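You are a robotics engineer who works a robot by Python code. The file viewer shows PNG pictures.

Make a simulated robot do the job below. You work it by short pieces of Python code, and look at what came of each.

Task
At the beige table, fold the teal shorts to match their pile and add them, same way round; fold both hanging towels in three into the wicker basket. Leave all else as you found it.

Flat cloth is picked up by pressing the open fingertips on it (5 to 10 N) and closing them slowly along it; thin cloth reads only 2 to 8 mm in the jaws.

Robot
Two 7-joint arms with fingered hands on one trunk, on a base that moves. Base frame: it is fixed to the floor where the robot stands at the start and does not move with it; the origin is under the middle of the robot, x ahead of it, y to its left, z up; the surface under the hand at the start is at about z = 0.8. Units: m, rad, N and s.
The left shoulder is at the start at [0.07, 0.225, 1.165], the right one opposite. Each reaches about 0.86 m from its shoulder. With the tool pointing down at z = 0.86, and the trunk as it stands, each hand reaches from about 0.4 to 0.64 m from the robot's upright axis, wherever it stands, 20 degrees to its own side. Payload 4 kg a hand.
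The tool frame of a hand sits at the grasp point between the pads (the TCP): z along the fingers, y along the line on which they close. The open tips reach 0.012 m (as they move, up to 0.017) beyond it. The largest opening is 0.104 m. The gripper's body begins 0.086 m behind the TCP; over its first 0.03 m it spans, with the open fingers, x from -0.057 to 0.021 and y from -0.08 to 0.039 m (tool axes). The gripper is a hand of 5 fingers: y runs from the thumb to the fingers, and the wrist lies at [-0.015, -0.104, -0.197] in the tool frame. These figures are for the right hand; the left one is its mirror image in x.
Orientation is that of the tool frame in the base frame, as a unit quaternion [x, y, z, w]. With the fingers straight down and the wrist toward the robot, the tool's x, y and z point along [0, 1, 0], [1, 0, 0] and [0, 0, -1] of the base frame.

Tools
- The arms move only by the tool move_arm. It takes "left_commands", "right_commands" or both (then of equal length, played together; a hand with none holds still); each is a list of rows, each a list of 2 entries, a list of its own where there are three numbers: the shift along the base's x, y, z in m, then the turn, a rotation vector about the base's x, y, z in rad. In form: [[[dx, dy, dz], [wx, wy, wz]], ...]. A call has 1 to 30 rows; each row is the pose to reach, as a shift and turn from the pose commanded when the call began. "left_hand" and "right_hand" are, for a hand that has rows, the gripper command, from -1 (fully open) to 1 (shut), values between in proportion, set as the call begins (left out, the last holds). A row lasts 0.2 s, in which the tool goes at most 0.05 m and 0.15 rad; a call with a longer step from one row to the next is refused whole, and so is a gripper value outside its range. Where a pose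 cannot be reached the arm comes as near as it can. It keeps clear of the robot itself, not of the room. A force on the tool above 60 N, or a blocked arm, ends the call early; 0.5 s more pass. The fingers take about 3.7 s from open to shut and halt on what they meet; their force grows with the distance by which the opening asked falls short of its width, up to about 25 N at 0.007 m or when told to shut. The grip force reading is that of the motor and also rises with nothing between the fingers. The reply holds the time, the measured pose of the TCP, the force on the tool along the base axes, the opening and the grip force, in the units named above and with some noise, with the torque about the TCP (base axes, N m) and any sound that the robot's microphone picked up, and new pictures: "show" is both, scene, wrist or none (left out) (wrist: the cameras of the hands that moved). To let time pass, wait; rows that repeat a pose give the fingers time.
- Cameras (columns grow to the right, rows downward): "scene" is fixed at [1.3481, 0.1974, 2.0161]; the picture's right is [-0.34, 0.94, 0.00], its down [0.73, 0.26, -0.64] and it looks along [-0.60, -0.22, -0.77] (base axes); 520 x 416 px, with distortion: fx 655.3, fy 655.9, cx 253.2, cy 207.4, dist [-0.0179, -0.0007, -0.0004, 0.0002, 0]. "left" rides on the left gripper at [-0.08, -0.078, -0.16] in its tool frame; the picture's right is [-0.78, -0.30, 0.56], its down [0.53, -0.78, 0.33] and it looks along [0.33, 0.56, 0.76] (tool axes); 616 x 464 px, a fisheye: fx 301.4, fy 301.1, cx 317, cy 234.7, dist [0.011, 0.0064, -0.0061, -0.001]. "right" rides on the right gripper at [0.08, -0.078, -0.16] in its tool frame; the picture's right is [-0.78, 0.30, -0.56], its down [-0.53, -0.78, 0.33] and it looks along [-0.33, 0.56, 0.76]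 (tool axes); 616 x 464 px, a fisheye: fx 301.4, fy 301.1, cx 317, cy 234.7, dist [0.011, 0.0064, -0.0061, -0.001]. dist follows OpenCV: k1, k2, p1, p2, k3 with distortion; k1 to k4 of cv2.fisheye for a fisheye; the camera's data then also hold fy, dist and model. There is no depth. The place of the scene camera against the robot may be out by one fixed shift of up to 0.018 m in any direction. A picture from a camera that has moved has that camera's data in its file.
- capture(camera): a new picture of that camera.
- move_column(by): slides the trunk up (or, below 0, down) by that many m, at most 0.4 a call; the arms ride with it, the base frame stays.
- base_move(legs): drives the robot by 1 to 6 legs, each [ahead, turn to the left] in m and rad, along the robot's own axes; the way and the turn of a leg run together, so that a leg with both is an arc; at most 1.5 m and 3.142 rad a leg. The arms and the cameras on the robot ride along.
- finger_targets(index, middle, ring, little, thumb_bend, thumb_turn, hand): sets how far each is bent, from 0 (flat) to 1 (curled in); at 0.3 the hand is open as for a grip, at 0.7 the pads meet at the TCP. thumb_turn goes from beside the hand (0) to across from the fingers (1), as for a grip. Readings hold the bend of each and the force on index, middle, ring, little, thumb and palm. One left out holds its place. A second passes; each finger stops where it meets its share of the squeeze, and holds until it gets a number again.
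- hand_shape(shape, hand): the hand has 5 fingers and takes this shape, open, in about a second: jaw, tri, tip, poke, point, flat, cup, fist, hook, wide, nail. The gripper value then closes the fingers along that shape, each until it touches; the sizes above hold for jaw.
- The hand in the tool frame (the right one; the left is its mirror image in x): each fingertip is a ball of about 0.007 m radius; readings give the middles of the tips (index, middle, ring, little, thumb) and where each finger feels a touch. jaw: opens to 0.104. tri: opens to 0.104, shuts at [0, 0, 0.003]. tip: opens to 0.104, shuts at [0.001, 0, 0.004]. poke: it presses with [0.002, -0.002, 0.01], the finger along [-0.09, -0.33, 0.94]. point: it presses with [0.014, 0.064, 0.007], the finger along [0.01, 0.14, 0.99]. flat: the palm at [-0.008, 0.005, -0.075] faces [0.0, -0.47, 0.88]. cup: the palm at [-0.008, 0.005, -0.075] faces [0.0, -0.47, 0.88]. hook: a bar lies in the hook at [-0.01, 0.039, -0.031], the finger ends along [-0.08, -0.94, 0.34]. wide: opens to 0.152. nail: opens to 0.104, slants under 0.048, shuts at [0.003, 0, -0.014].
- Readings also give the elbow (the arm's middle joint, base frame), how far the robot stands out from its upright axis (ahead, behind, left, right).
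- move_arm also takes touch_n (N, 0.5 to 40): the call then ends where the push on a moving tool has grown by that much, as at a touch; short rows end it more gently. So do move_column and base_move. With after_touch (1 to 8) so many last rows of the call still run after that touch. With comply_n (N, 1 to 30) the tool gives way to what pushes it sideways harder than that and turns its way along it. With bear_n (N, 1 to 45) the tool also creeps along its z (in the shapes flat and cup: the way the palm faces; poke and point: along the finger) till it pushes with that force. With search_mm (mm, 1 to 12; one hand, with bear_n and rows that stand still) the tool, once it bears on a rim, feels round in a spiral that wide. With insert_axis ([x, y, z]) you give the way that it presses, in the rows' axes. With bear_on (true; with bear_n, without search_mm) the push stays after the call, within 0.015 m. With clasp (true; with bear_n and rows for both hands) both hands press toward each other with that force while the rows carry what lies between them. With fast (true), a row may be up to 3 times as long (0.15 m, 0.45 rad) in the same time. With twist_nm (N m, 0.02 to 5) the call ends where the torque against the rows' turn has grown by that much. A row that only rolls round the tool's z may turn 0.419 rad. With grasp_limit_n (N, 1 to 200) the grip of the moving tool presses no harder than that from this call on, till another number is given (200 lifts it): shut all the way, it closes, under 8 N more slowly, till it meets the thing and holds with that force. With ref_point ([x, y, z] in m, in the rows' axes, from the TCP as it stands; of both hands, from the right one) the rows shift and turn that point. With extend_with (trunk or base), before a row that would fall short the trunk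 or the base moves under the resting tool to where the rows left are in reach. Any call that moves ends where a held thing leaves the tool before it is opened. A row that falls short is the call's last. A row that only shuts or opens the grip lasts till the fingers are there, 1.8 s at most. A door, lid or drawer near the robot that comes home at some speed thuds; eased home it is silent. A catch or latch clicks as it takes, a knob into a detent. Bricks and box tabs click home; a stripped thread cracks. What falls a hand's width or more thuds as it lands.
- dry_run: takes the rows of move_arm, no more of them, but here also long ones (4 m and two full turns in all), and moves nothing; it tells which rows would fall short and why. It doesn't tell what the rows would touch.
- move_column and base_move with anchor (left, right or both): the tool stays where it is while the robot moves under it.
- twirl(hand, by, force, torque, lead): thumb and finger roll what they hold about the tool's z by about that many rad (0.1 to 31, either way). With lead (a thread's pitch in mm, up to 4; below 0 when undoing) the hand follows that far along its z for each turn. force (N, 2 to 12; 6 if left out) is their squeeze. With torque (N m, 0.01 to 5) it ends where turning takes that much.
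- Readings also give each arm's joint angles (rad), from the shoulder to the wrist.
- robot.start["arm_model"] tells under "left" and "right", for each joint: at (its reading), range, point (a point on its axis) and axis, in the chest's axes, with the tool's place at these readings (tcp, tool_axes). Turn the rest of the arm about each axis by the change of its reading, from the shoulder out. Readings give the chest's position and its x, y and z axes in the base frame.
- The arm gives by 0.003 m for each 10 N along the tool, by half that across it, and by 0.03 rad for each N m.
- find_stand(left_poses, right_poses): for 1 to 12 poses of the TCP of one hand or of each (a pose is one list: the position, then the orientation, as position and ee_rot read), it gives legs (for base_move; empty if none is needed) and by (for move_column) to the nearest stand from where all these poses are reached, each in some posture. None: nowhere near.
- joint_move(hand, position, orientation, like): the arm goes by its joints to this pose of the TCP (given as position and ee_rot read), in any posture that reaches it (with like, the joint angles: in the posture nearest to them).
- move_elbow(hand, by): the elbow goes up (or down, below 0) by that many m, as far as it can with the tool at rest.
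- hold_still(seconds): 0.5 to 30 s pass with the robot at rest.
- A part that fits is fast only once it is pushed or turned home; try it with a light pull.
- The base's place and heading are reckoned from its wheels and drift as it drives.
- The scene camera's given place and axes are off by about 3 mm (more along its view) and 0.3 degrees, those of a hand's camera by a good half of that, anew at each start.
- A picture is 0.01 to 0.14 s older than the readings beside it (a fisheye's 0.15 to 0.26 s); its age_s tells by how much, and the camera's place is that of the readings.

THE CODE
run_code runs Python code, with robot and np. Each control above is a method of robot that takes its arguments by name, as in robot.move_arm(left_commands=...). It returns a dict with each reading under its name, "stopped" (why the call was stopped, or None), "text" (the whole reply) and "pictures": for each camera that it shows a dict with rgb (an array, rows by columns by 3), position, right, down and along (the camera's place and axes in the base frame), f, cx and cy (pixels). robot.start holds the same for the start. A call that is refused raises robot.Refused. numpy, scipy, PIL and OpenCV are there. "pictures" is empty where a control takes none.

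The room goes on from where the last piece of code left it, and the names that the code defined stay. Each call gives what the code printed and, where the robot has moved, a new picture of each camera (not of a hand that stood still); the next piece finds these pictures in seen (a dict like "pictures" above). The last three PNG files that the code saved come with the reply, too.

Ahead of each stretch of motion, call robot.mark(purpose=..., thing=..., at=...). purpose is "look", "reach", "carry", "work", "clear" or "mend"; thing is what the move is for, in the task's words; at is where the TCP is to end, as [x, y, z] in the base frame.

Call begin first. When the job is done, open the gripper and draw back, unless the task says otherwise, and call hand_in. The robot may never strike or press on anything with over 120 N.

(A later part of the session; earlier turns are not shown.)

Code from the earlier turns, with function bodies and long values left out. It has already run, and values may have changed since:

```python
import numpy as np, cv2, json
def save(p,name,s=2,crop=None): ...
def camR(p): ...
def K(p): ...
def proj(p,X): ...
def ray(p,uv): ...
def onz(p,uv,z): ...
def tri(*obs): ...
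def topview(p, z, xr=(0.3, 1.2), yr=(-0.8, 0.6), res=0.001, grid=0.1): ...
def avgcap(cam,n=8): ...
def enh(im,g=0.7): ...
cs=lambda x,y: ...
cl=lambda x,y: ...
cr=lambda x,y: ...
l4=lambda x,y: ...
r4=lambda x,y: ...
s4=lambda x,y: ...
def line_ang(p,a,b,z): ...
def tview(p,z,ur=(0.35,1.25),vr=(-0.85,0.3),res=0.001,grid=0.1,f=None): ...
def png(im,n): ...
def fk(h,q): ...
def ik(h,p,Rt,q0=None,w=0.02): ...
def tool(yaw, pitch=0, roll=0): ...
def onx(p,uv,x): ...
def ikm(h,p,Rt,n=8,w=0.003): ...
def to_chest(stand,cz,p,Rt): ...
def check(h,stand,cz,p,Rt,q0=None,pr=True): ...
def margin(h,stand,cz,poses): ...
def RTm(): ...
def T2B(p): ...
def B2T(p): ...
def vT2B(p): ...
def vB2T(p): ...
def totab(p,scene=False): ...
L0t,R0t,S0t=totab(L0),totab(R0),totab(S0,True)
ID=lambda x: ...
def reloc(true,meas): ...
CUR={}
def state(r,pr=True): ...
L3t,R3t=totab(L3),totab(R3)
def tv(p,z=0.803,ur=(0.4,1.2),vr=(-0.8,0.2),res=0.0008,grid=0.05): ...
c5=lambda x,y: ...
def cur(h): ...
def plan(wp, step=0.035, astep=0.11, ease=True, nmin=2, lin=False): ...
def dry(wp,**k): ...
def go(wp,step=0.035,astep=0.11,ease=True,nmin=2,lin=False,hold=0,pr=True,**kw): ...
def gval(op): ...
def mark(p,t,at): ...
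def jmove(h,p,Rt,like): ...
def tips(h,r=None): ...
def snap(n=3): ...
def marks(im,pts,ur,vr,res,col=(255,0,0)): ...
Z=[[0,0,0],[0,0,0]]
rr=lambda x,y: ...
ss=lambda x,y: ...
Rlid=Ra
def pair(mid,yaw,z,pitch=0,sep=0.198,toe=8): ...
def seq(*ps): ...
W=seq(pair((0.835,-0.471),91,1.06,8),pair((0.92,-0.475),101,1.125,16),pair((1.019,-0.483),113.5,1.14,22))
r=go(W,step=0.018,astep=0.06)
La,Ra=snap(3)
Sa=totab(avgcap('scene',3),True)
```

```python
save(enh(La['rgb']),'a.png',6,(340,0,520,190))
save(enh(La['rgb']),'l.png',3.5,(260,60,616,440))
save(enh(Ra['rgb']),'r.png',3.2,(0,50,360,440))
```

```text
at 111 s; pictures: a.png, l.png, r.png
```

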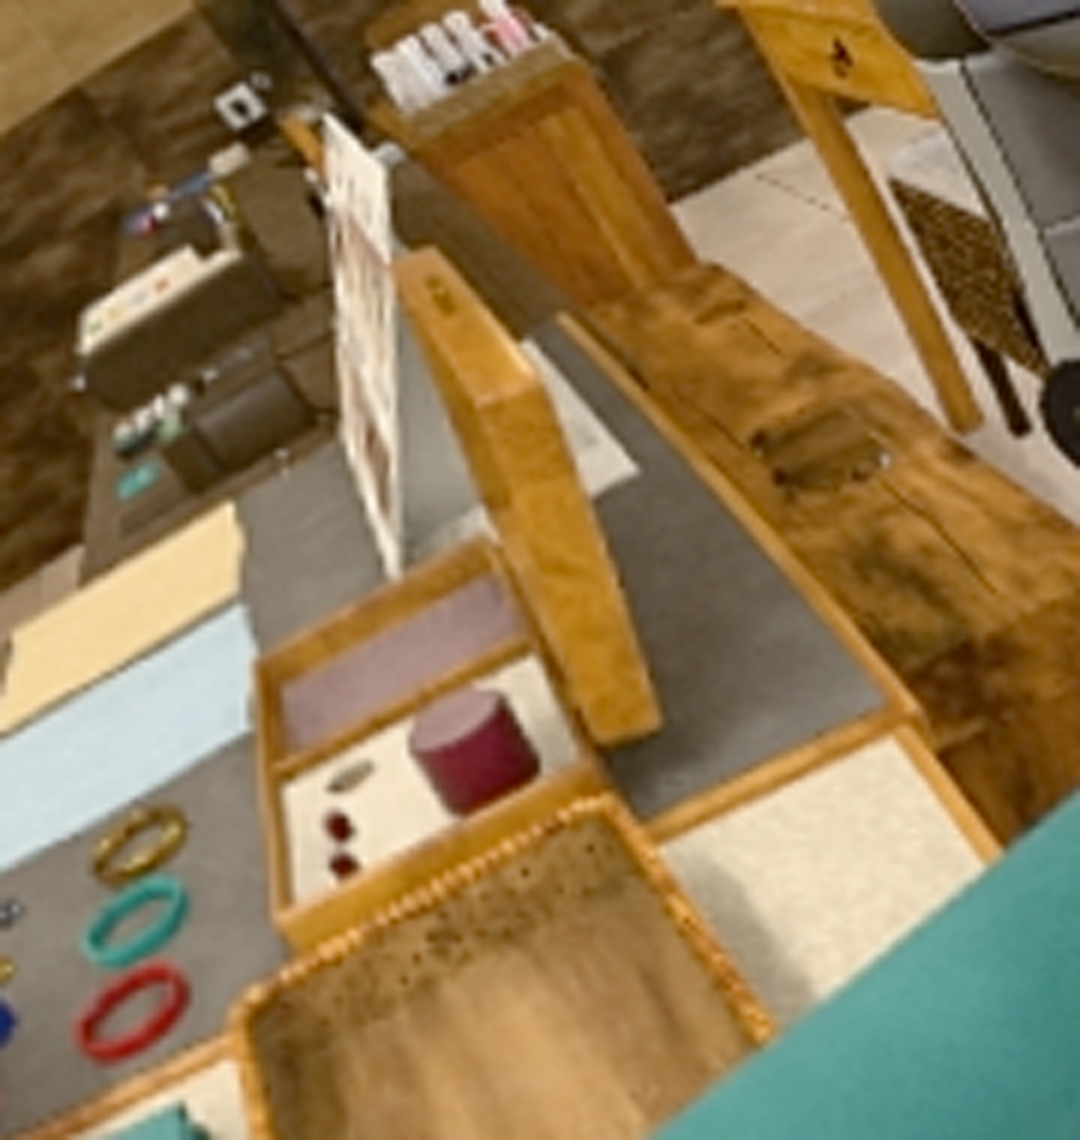

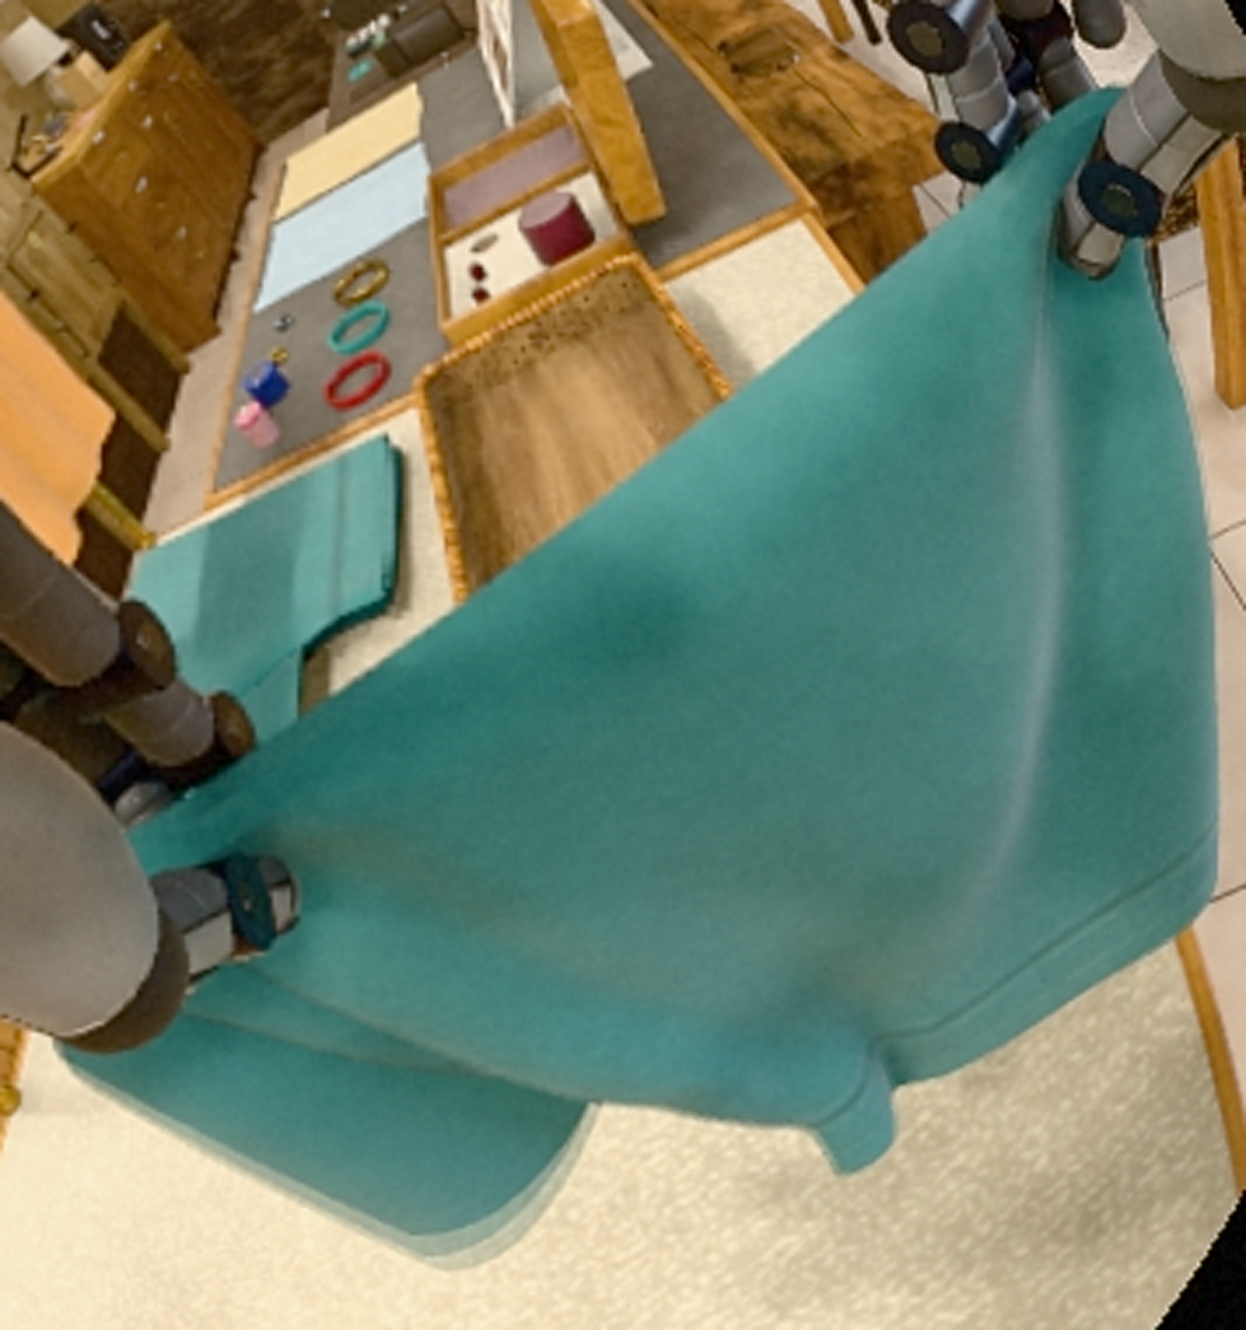

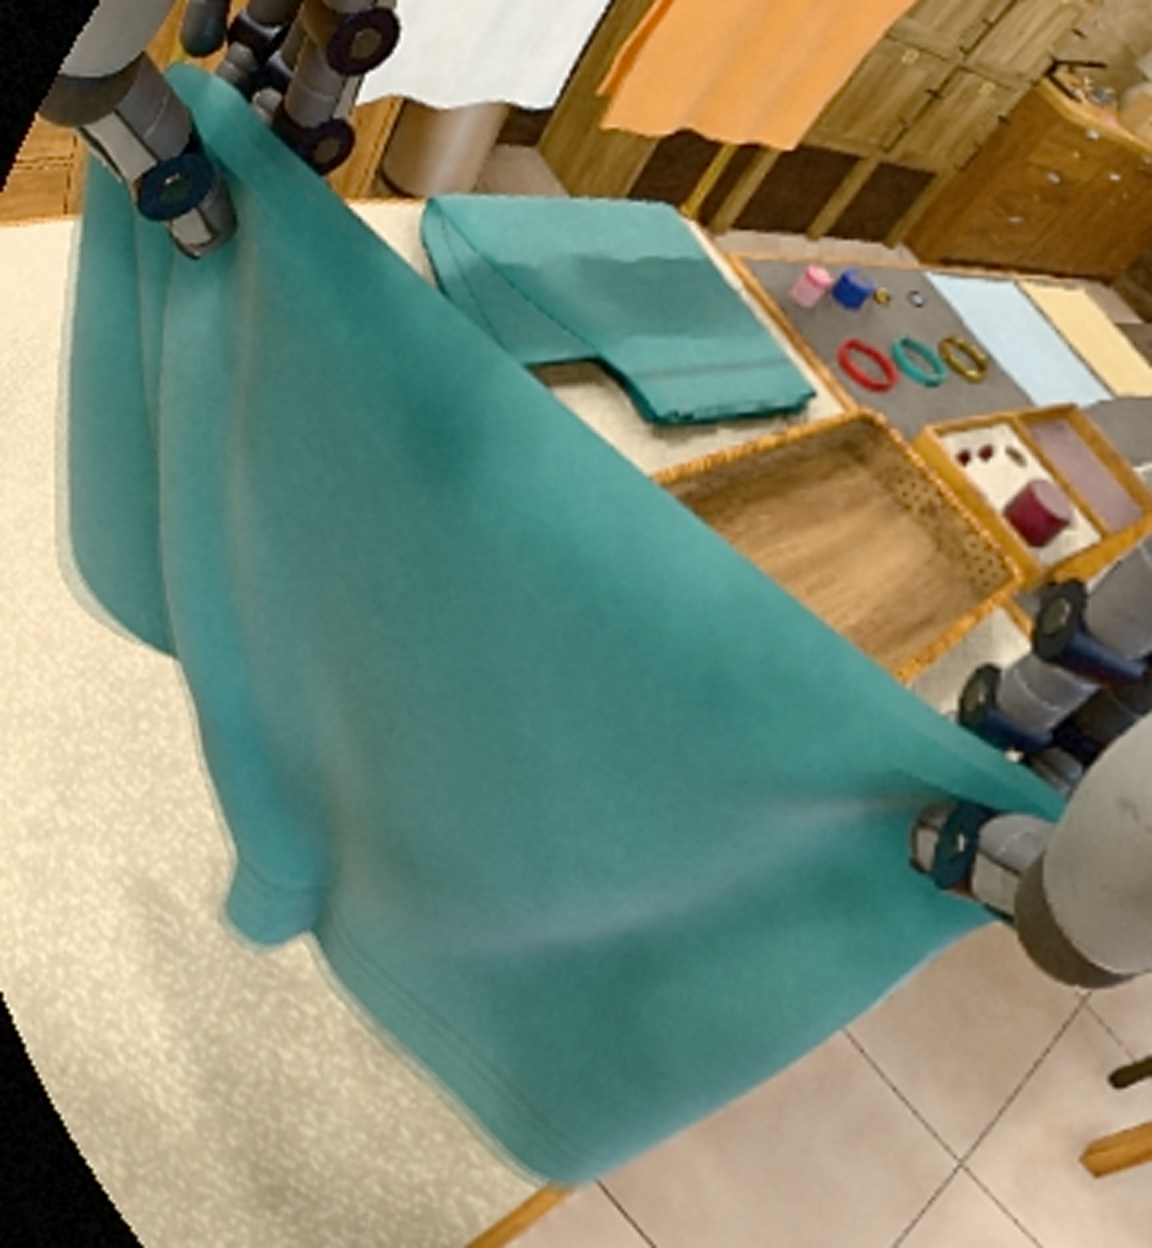

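```python
print('lid top near',tri((La,(340+535/6,380/6)),(Rlid,(330+845/5,400/5))))
print('lid bottom near',tri((La,(340+660/6,725/6)),(Rlid,(330+525/5,548/5))))
print('lid top far',tri((La,(340+395/6,262/6)),(Rlid,(330+772/5,228/5))))
for st in ((1.21,-0.17,170),(1.22,-0.2,165),(1.18,-0.22,165)):
  for pt in (-10,0,10):
    P=pair((0.517,-0.04),180,0.845,pt)
    print(st,pt)
    for h in P: check(h,st,1.166,*P[h],CUR['r'][h+'_joint angles'])
```

```text
lid top near (array([1.067, 0.16 , 1.021]), array([0.001, 0.001]))
lid bottom near (array([1.039, 0.161, 0.847]), array([0.002, 0.002]))
lid top far (array([1.045, 0.517, 1.022]), array([0.003, 0.003]))
(1.21, -0.17, 170) -10
right [0.52 0.06 0.84] err 0.000 0.00 q [ 1.26  0.21 -1.21  0.78  1.05 -1.09  0.22] marg 0.61 j2 elbow [ 0.38 -0.28  1.07]
left [ 0.52 -0.14  0.84] err 0.000 0.00 q [ 1.45  0.29 -1.71  1.06  1.17 -1.05  0.95] marg 0.69 j2 elbow [0.39 0.3  1.12]
(1.21, -0.17, 170) 0
right [0.52 0.06 0.84] err 0.000 0.00 q [ 1.22  0.36 -1.3   1.04  0.97 -0.92  0.42] marg 0.76 j2 elbow [ 0.37 -0.32  1.06]
left [ 0.52 -0.14  0.84] err 0.000 0.00 q [ 1.47  0.36 -1.81  1.25  0.93 -0.97  1.22] marg 0.76 j3 elbow [0.38 0.32 1.13]
(1.21, -0.17, 170) 10
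right [0.52 0.06 0.84] err 0.000 0.00 q [ 1.2   0.46 -1.38  1.21  0.8  -0.75  0.64] marg 0.86 j2 elbow [ 0.35 -0.35  1.06]
left [ 0.52 -0.14  0.84] err 0.000 0.00 q [ 1.45  0.4  -1.84  1.39  0.64 -0.96  1.47] marg 0.72 j3 elbow [0.38 0.34 1.12]
(1.22, -0.2, 165) -10
right [0.52 0.06 0.84] err 0.000 0.00 q [ 1.33 -0.06 -1.07  0.3   1.06 -1.01 -0.1 ] marg 0.26 j4 elbow [ 0.39 -0.19  1.1 ]
left [ 0.52 -0.14  0.84] err 0.000 0.00 q [ 1.45  0.34 -1.72  1.05  1.16 -1.06  0.99] marg 0.74 j2 elbow [0.39 0.32 1.12]
(1.22, -0.2, 165) 0
right [0.52 0.06 0.84] err 0.000 0.00 q [ 1.24  0.18 -1.22  0.78  1.03 -0.89  0.18] marg 0.59 j2 elbow [ 0.38 -0.27  1.06]
left [ 0.52 -0.14  0.84] err 0.000 0.00 q [ 1.47  0.4  -1.81  1.25  0.93 -0.99  1.26] marg 0.76 j3 elbow [0.38 0.34 1.13]
(1.22, -0.2, 165) 10
right [0.52 0.06 0.84] err 0.000 0.00 q [ 1.21  0.31 -1.34  1.    0.93 -0.7   0.4 ] marg 0.72 j2 elbow [ 0.37 -0.31  1.06]
left [ 0.52 -0.14  0.84] err 0.000 0.00 q [ 1.45  0.44 -1.84  1.38  0.64 -0.99  1.5 ] marg 0.72 j3 elbow [0.37 0.35 1.12]
(1.18, -0.22, 165) -10
right [0.52 0.06 0.84] err 0.000 0.00 q [ 1.25  0.23 -1.21  0.83  1.08 -1.09  0.16] marg 0.63 j2 elbow [ 0.38 -0.28  1.07]
left [ 0.52 -0.14  0.84] err 0.000 0.00 q [ 1.47  0.35 -1.76  1.22  1.11 -1.11  1.16] marg 0.75 j2 elbow [0.38 0.32 1.13]
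(1.18, -0.22, 165) 0
right [0.52 0.06 0.84] err 0.000 0.00 q [ 1.21  0.37 -1.29  1.07  1.01 -0.91  0.33] marg 0.77 j2 elbow [ 0.37 -0.33  1.06]
left [ 0.52 -0.14  0.84] err 0.000 0.00 q [ 1.48  0.4  -1.82  1.39  0.87 -1.07  1.4 ] marg 0.74 j3 elbow [0.38 0.33 1.13]
(1.18, -0.22, 165) 10
right [0.52 0.06 0.84] err 0.000 0.00 q [ 1.19  0.48 -1.38  1.23  0.87 -0.72  0.53] marg 0.88 j2 elbow [ 0.35 -0.36  1.06]
left [ 0.52 -0.14  0.84] err 0.000 0.00 q [ 1.45  0.43 -1.85  1.51  0.6  -1.1   1.6 ] marg 0.71 j3 elbow [0.38 0.34 1.12]
at 111 s; pictures: none, as the robot has not moved
```

```python
st=CUR['stand']; hd=np.radians(st[2]); f=np.array([np.cos(hd),np.sin(hd)]); lf=np.array([-f[1],f[0]])
mid=np.array(st[:2])+0.45*f-0.04*lf
W=seq(pair(mid,st[2]+3,1.14,10))
dry(W,step=0.018)
r=go(W,step=0.018,astep=0.06)
```

```text
9 rows: every row is in reach
base [  1.246  -1.006 113.503] chest z 1.166 stopped None t 115.0
  left [ 1.014 -0.622  1.14 ] F [ 4.8  4.1 -1.4] gap 0.0 gf 25.2 ff [0.0, 0.0, 0.0, 0.1, 0.1, 0.0] q [ 2.1   0.62 -1.54  2.24  1.3  -1.54  1.56] elb [ 0.76 -0.88  1.31]
  right [ 1.191 -0.533  1.14 ] F [-5.2 -1.8 -1.5] gap 0.0 gf 24.8 ff [0.1, 0.0, 0.0, 0.0, 0.1, 0.1] q [ 1.64  0.86 -1.04  2.3   1.2  -1.67  1.14] elb [ 1.55 -0.55  1.19]
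at 115 s; pictures: scene, right, left
```

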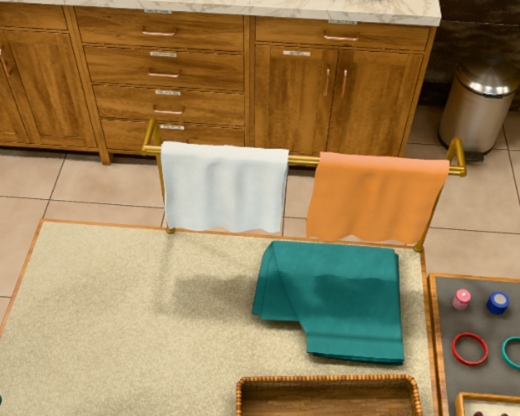

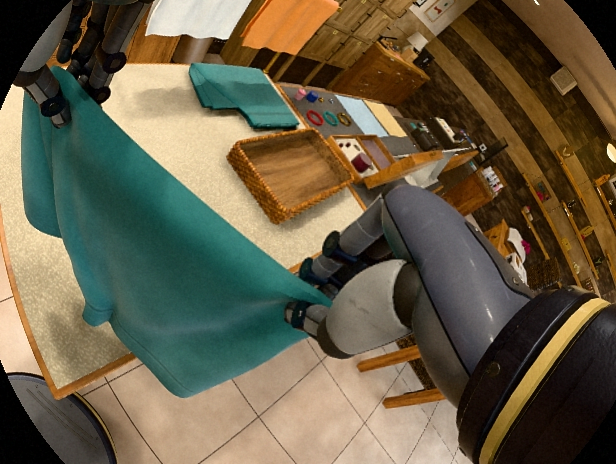

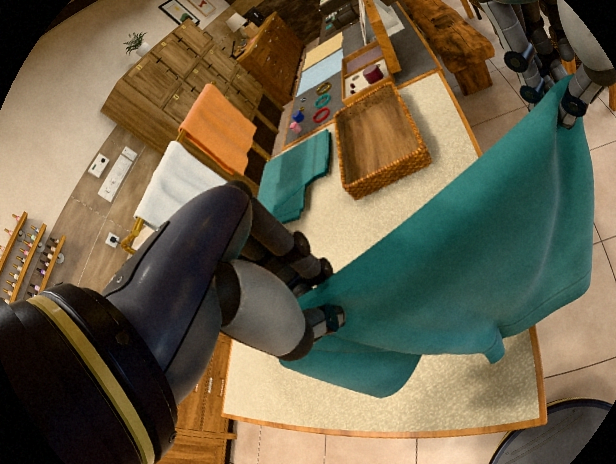

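```python
r=robot.move_elbow(hand='right',by=0.12); state(r)
r=robot.base_move(legs=[[0,np.radians(82.5-113.5)],[0.63,0],[0.15,np.radians(172-82.5)]]); state(r)
La,Ra=snap(3); Sa=totab(avgcap('scene',3),True)
png(np.hstack([tv(Ra,0.803,(0.4,1.2),(-0.6,0.3),0.001),tv(La,0.803,(0.4,1.2),(-0.6,0.3),0.001)]),'a.png')
save(enh(Sa['rgb']),'s.png',4,(150,160,480,416))
```

```text
base [  1.246  -1.006 113.503] chest z 1.166 stopped None t 119.3
  left [ 1.013 -0.622  1.141] F [ 5.3  4.  -1.1] gap 0.0 gf 24.8 ff [0.0, 0.0, 0.0, 0.0, 0.0, 0.0] q [ 2.1   0.61 -1.54  2.24  1.3  -1.54  1.56] elb [ 0.76 -0.88  1.31]
  right [ 1.191 -0.533  1.141] F [-3.7 -3.1 -1.3] gap 0.0 gf 25.5 ff [0.1, 0.0, 0.0, 0.0, 0.1, 0.0] q [ 2.33  0.92 -1.82  2.3   1.37 -1.23  1.27] elb [ 1.59 -0.61  1.31]
base [ 1.281 -0.789 81.131] chest z 1.166 stopped stopped in leg 2: the robot was blocked (the scanner: something stands in the base's way); the commanded pose is now the measured one t 127.0
  left [ 1.289 -0.337  1.14 ] F [3.4 0.4 0.1] gap 0.0 gf 25.4 ff [0.1, 0.1, 0.0, 0.1, 0.1, 0.0] q [ 2.1   0.61 -1.54  2.24  1.3  -1.55  1.56] elb [ 0.94 -0.42  1.31]
  right [ 1.486 -0.357  1.14 ] F [-3.1  0.4 -1.6] gap 0.0 gf 24.6 ff [0.0, 0.0, 0.0, 0.1, 0.0, 0.0] q [ 2.33  0.92 -1.82  2.3   1.37 -1.23  1.27] elb [ 1.79 -0.63  1.31]
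at 128 s; pictures: scene, right, left, a.png, s.png
```

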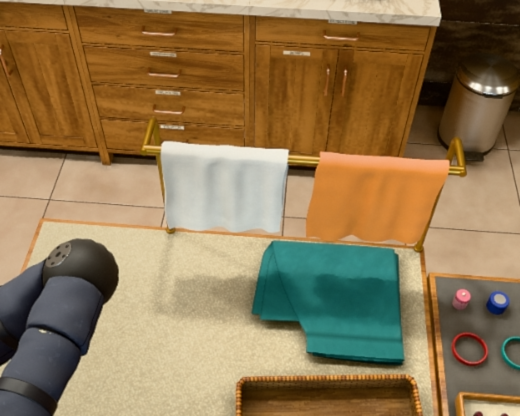

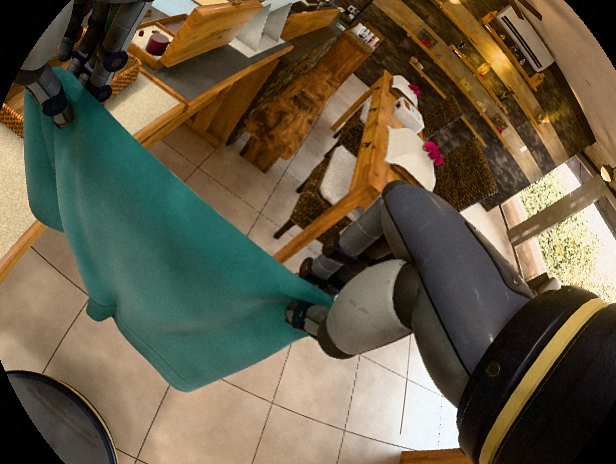

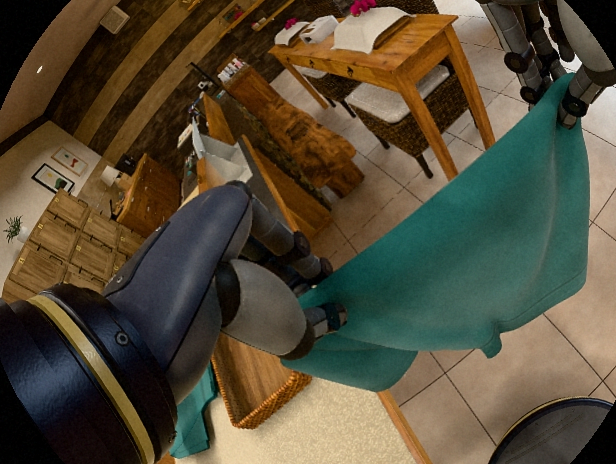

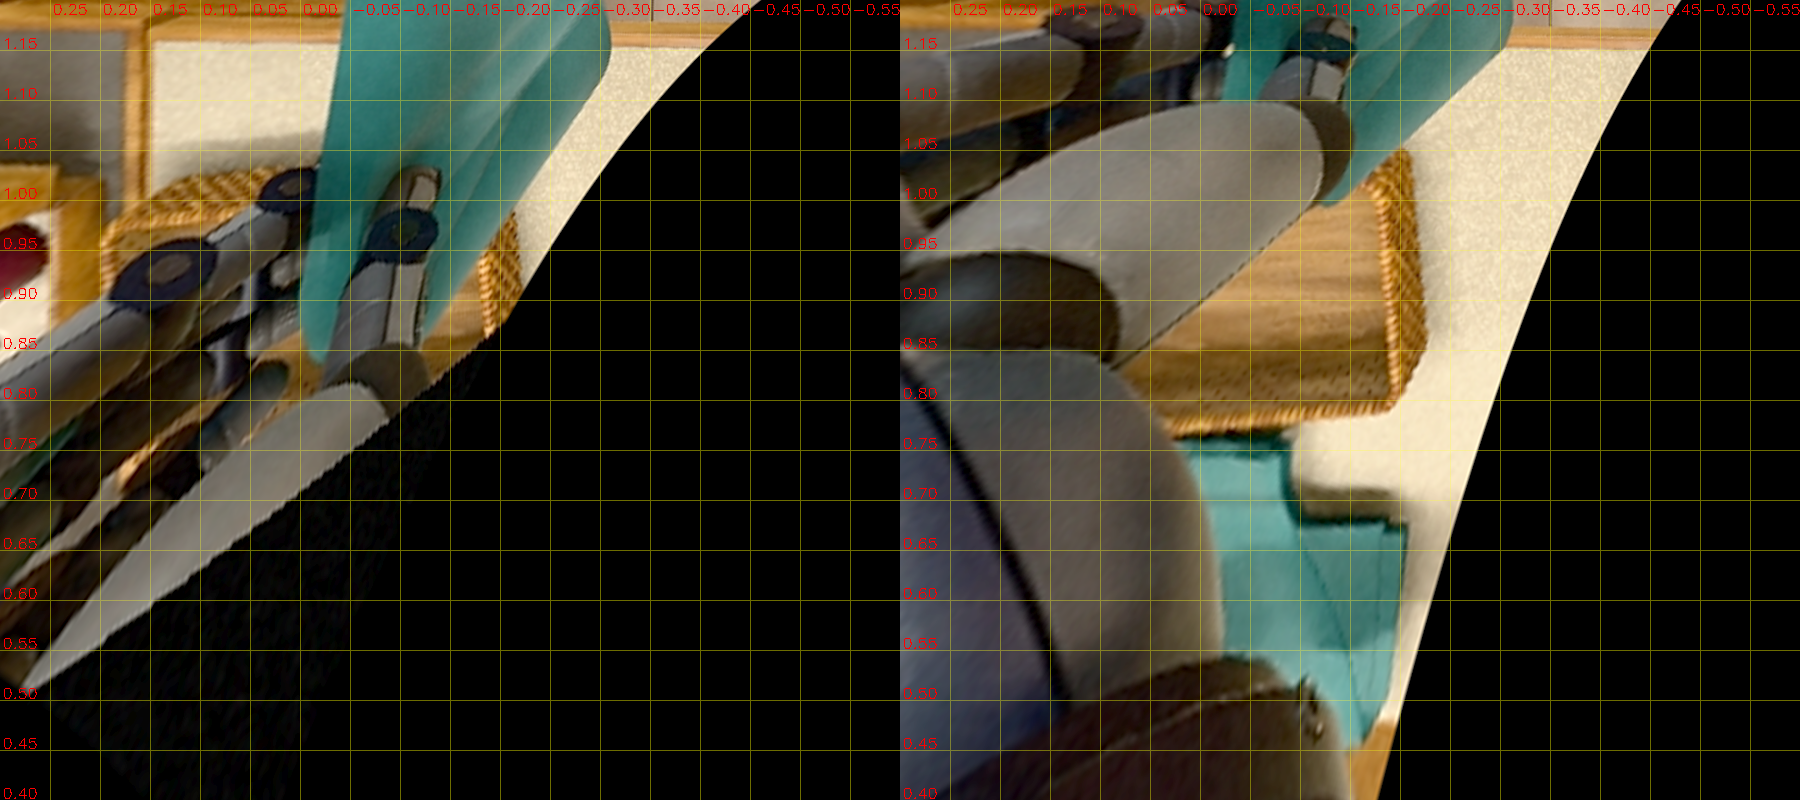

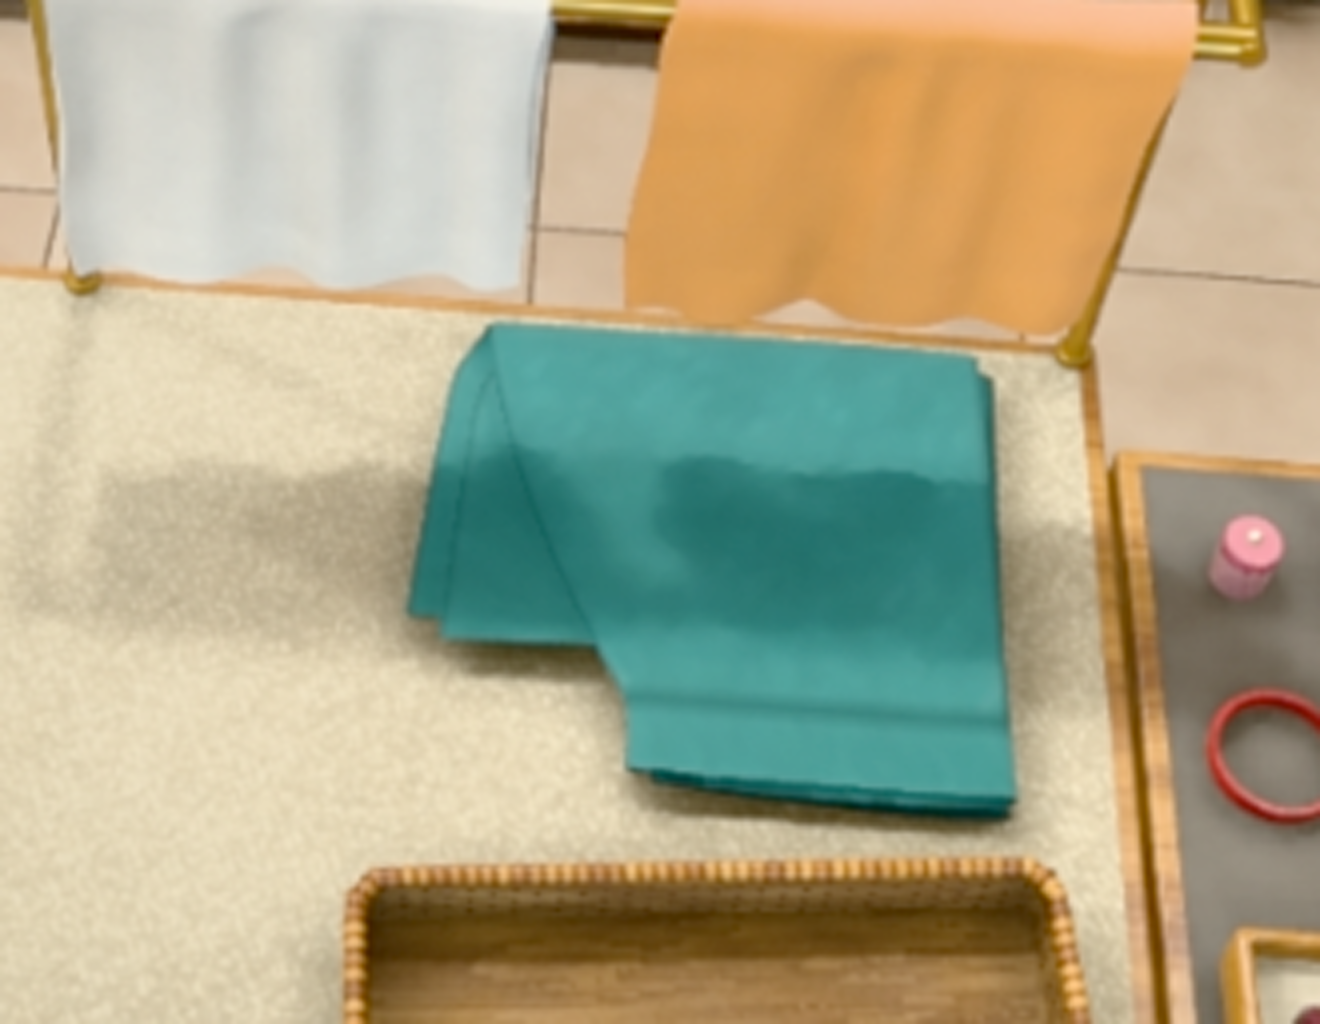

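```python
r=robot.base_move(legs=[[0,np.radians(55-82.3)],[0.15,0],[0.1,np.radians(35)],[0.165,0],[0.2,np.radians(82)]]); state(r)
La,Ra=snap(3); Sa=totab(avgcap('scene',3),True)
png(np.hstack([tv(Ra,0.803,(0.4,1.2),(-0.6,0.3),0.001),tv(La,0.803,(0.4,1.2),(-0.6,0.3),0.001)]),'a.png')
save(enh(Sa['rgb']),'s.png',4,(150,160,480,416))
```

```text
base [ 1.282 -0.788 80.443] chest z 1.166 stopped stopped in leg 1: the robot was blocked (the scanner: something stands in the base's way); the commanded pose is now the measured one t 130.7
  left [ 1.295 -0.337  1.139] F [ 2.9  0.5 -0.1] gap 0.0 gf 24.9 ff [0.1, 0.0, 0.1, 0.0, 0.1, 0.0] q [ 2.1   0.61 -1.54  2.24  1.3  -1.55  1.56] elb [ 0.94 -0.41  1.31]
  right [ 1.492 -0.359  1.14 ] F [-3.   0.2 -1.7] gap 0.0 gf 25.4 ff [0.1, 0.0, 0.0, 0.0, 0.0, 0.0] q [ 2.33  0.92 -1.82  2.3   1.37 -1.23  1.27] elb [ 1.79 -0.64  1.31]
at 131 s; pictures: scene, right, left, a.png, s.png
```

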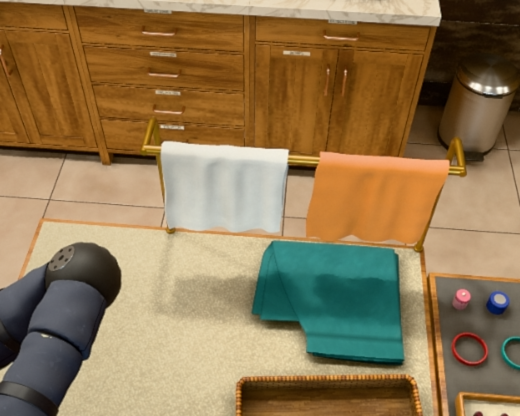

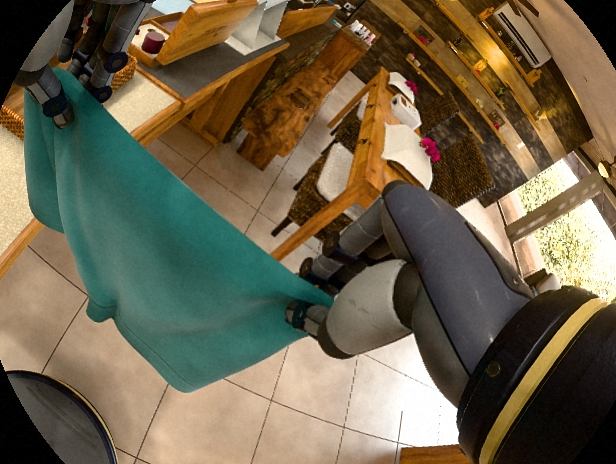

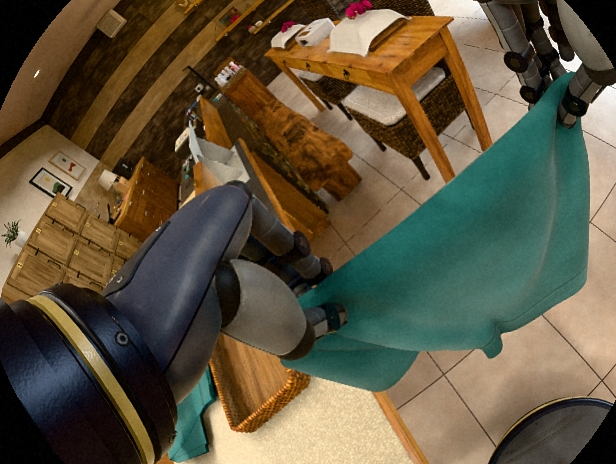

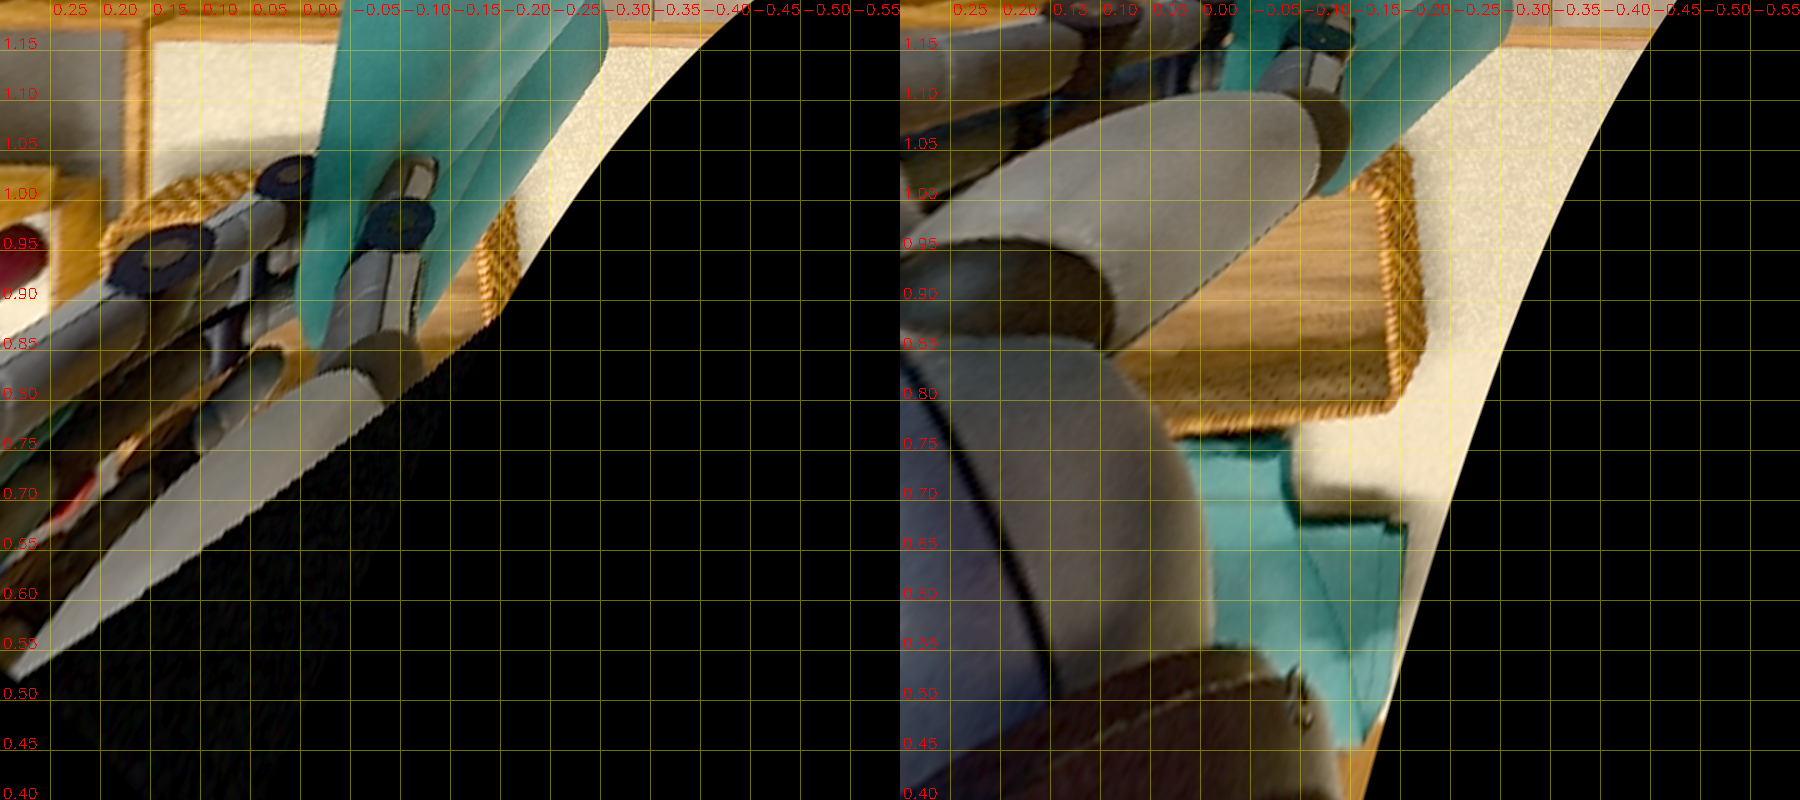

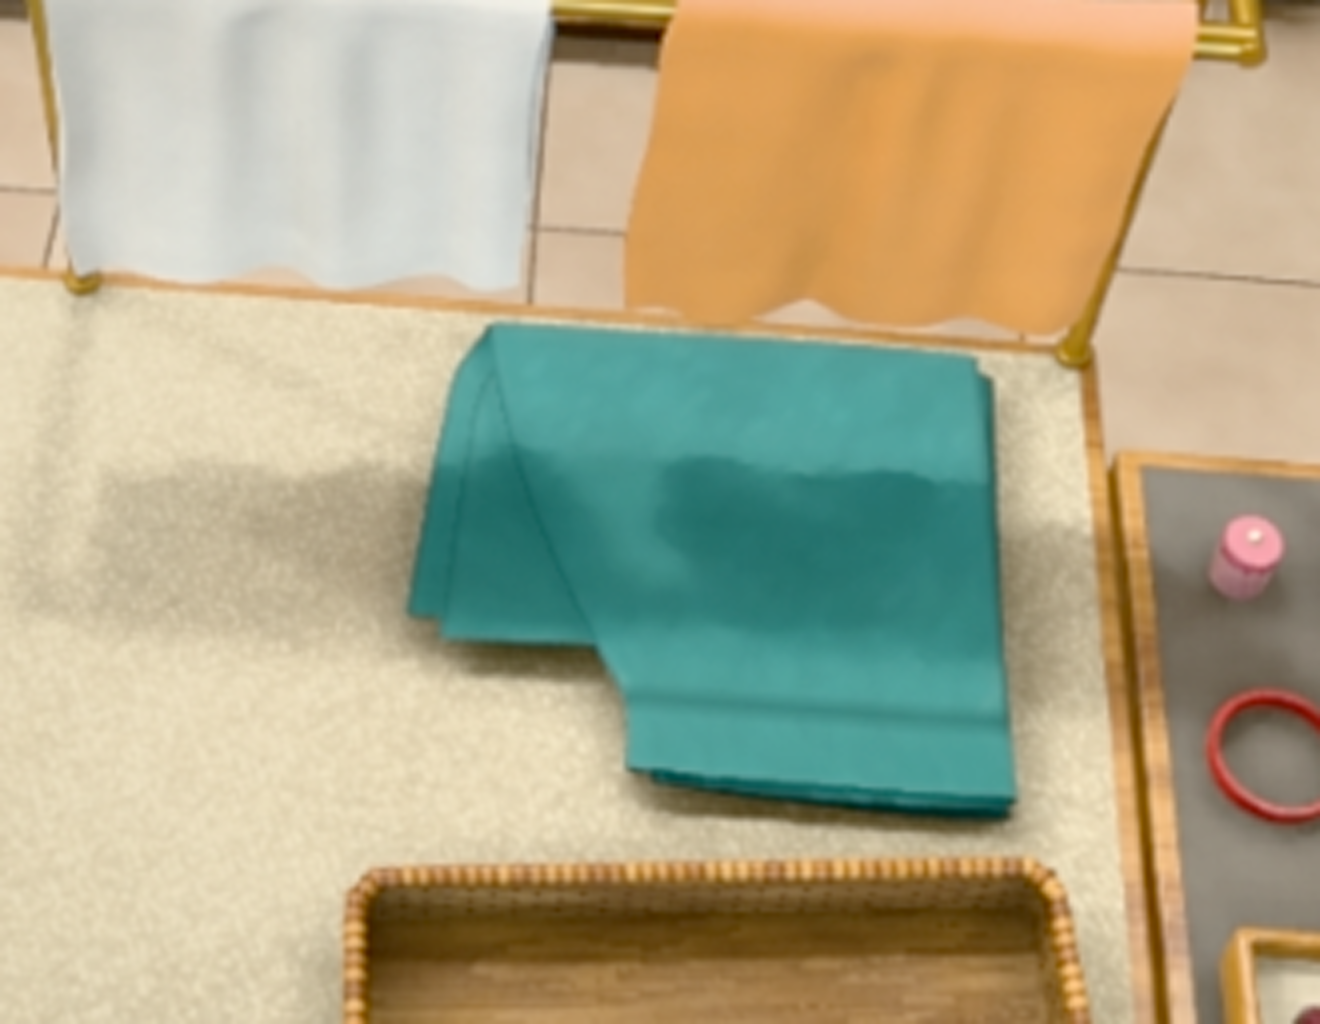

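```python
r=robot.base_move(legs=[[-0.07,0],[0,np.radians(50-81.5)],[0.23,0],[0.06,np.radians(40)],[0.185,0],[0.258,np.radians(82)]]); state(r)
La,Ra=snap(3); Sa=totab(avgcap('scene',3),True)
png(np.hstack([tv(Ra,0.803,(0.4,1.2),(-0.6,0.3),0.001),tv(La,0.803,(0.4,1.2),(-0.6,0.3),0.001)]),'a.png')
```

```text
base [  1.289  -0.261 172.7  ] chest z 1.166 stopped None t 141.4
  left [ 0.838 -0.271  1.139] F [-2.5  2.7 -0.7] gap 0.0 gf 25.3 ff [0.0, 0.1, 0.0, 0.1, 0.0, 0.1] q [ 2.1   0.61 -1.54  2.24  1.3  -1.55  1.56] elb [ 0.93 -0.62  1.31]
  right [ 0.852 -0.074  1.14 ] F [-1.4 -1.1 -1. ] gap 0.0 gf 24.9 ff [0.1, 0.1, 0.0, 0.0, 0.0, 0.0] q [ 2.33  0.92 -1.82  2.3   1.37 -1.23  1.28] elb [1.12 0.23 1.31]
at 142 s; pictures: scene, right, left, a.png
```

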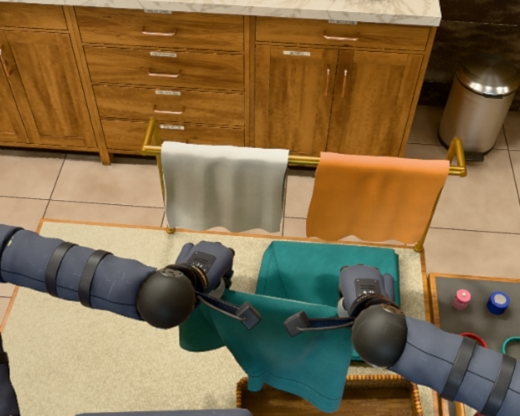

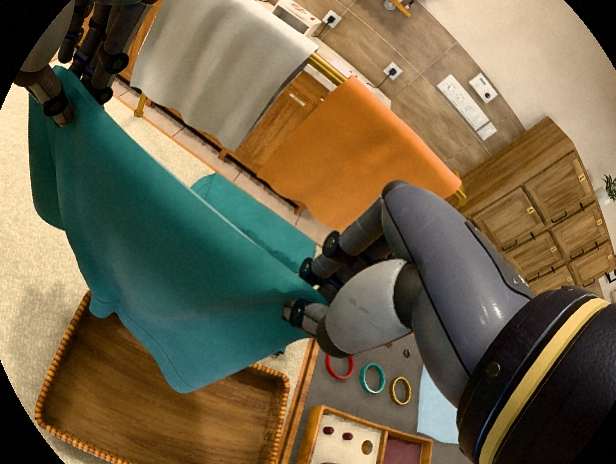

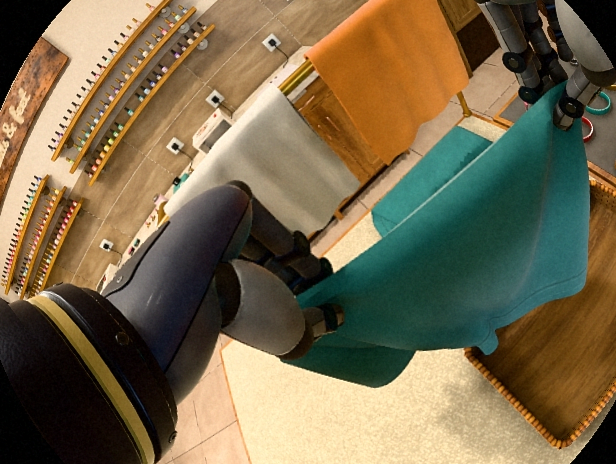

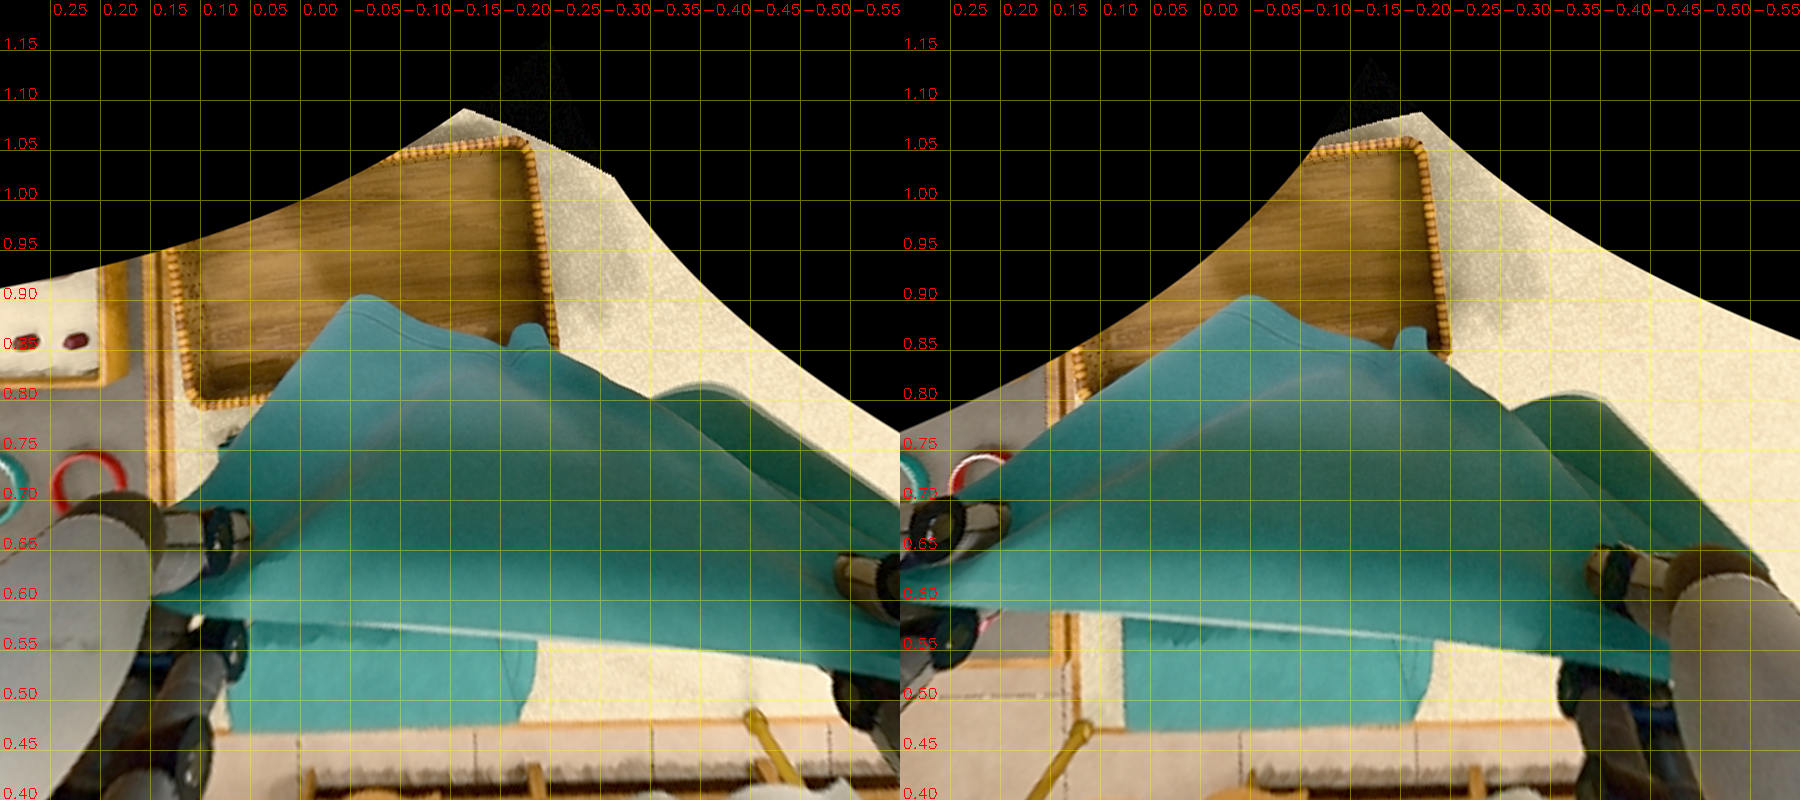

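```python
ur,vr=(0.42,0.9),(-0.5,0.3)
png(np.vstack([tv(S0t,0.803,ur,vr,0.0008),tv(Ra,0.803,ur,vr,0.0008)]),'a.png')
png(np.vstack([tv(La,0.803,ur,vr,0.0008),tv(S0t,0.826,ur,vr,0.0008)]),'b.png')
ur,vr=(0.72,1.1),(-0.3,0.2)
png(np.vstack([np.hstack([tv(R3t,0.86,ur,vr,0.0008),tv(L0t,0.86,ur,vr,0.0008)]),np.hstack([tv(S0t,0.86,ur,vr,0.0008),tv(Ra,0.86,ur,vr,0.0008)])]),'c.png')
```

```text
at 142 s; pictures: a.png, b.png, c.png
```

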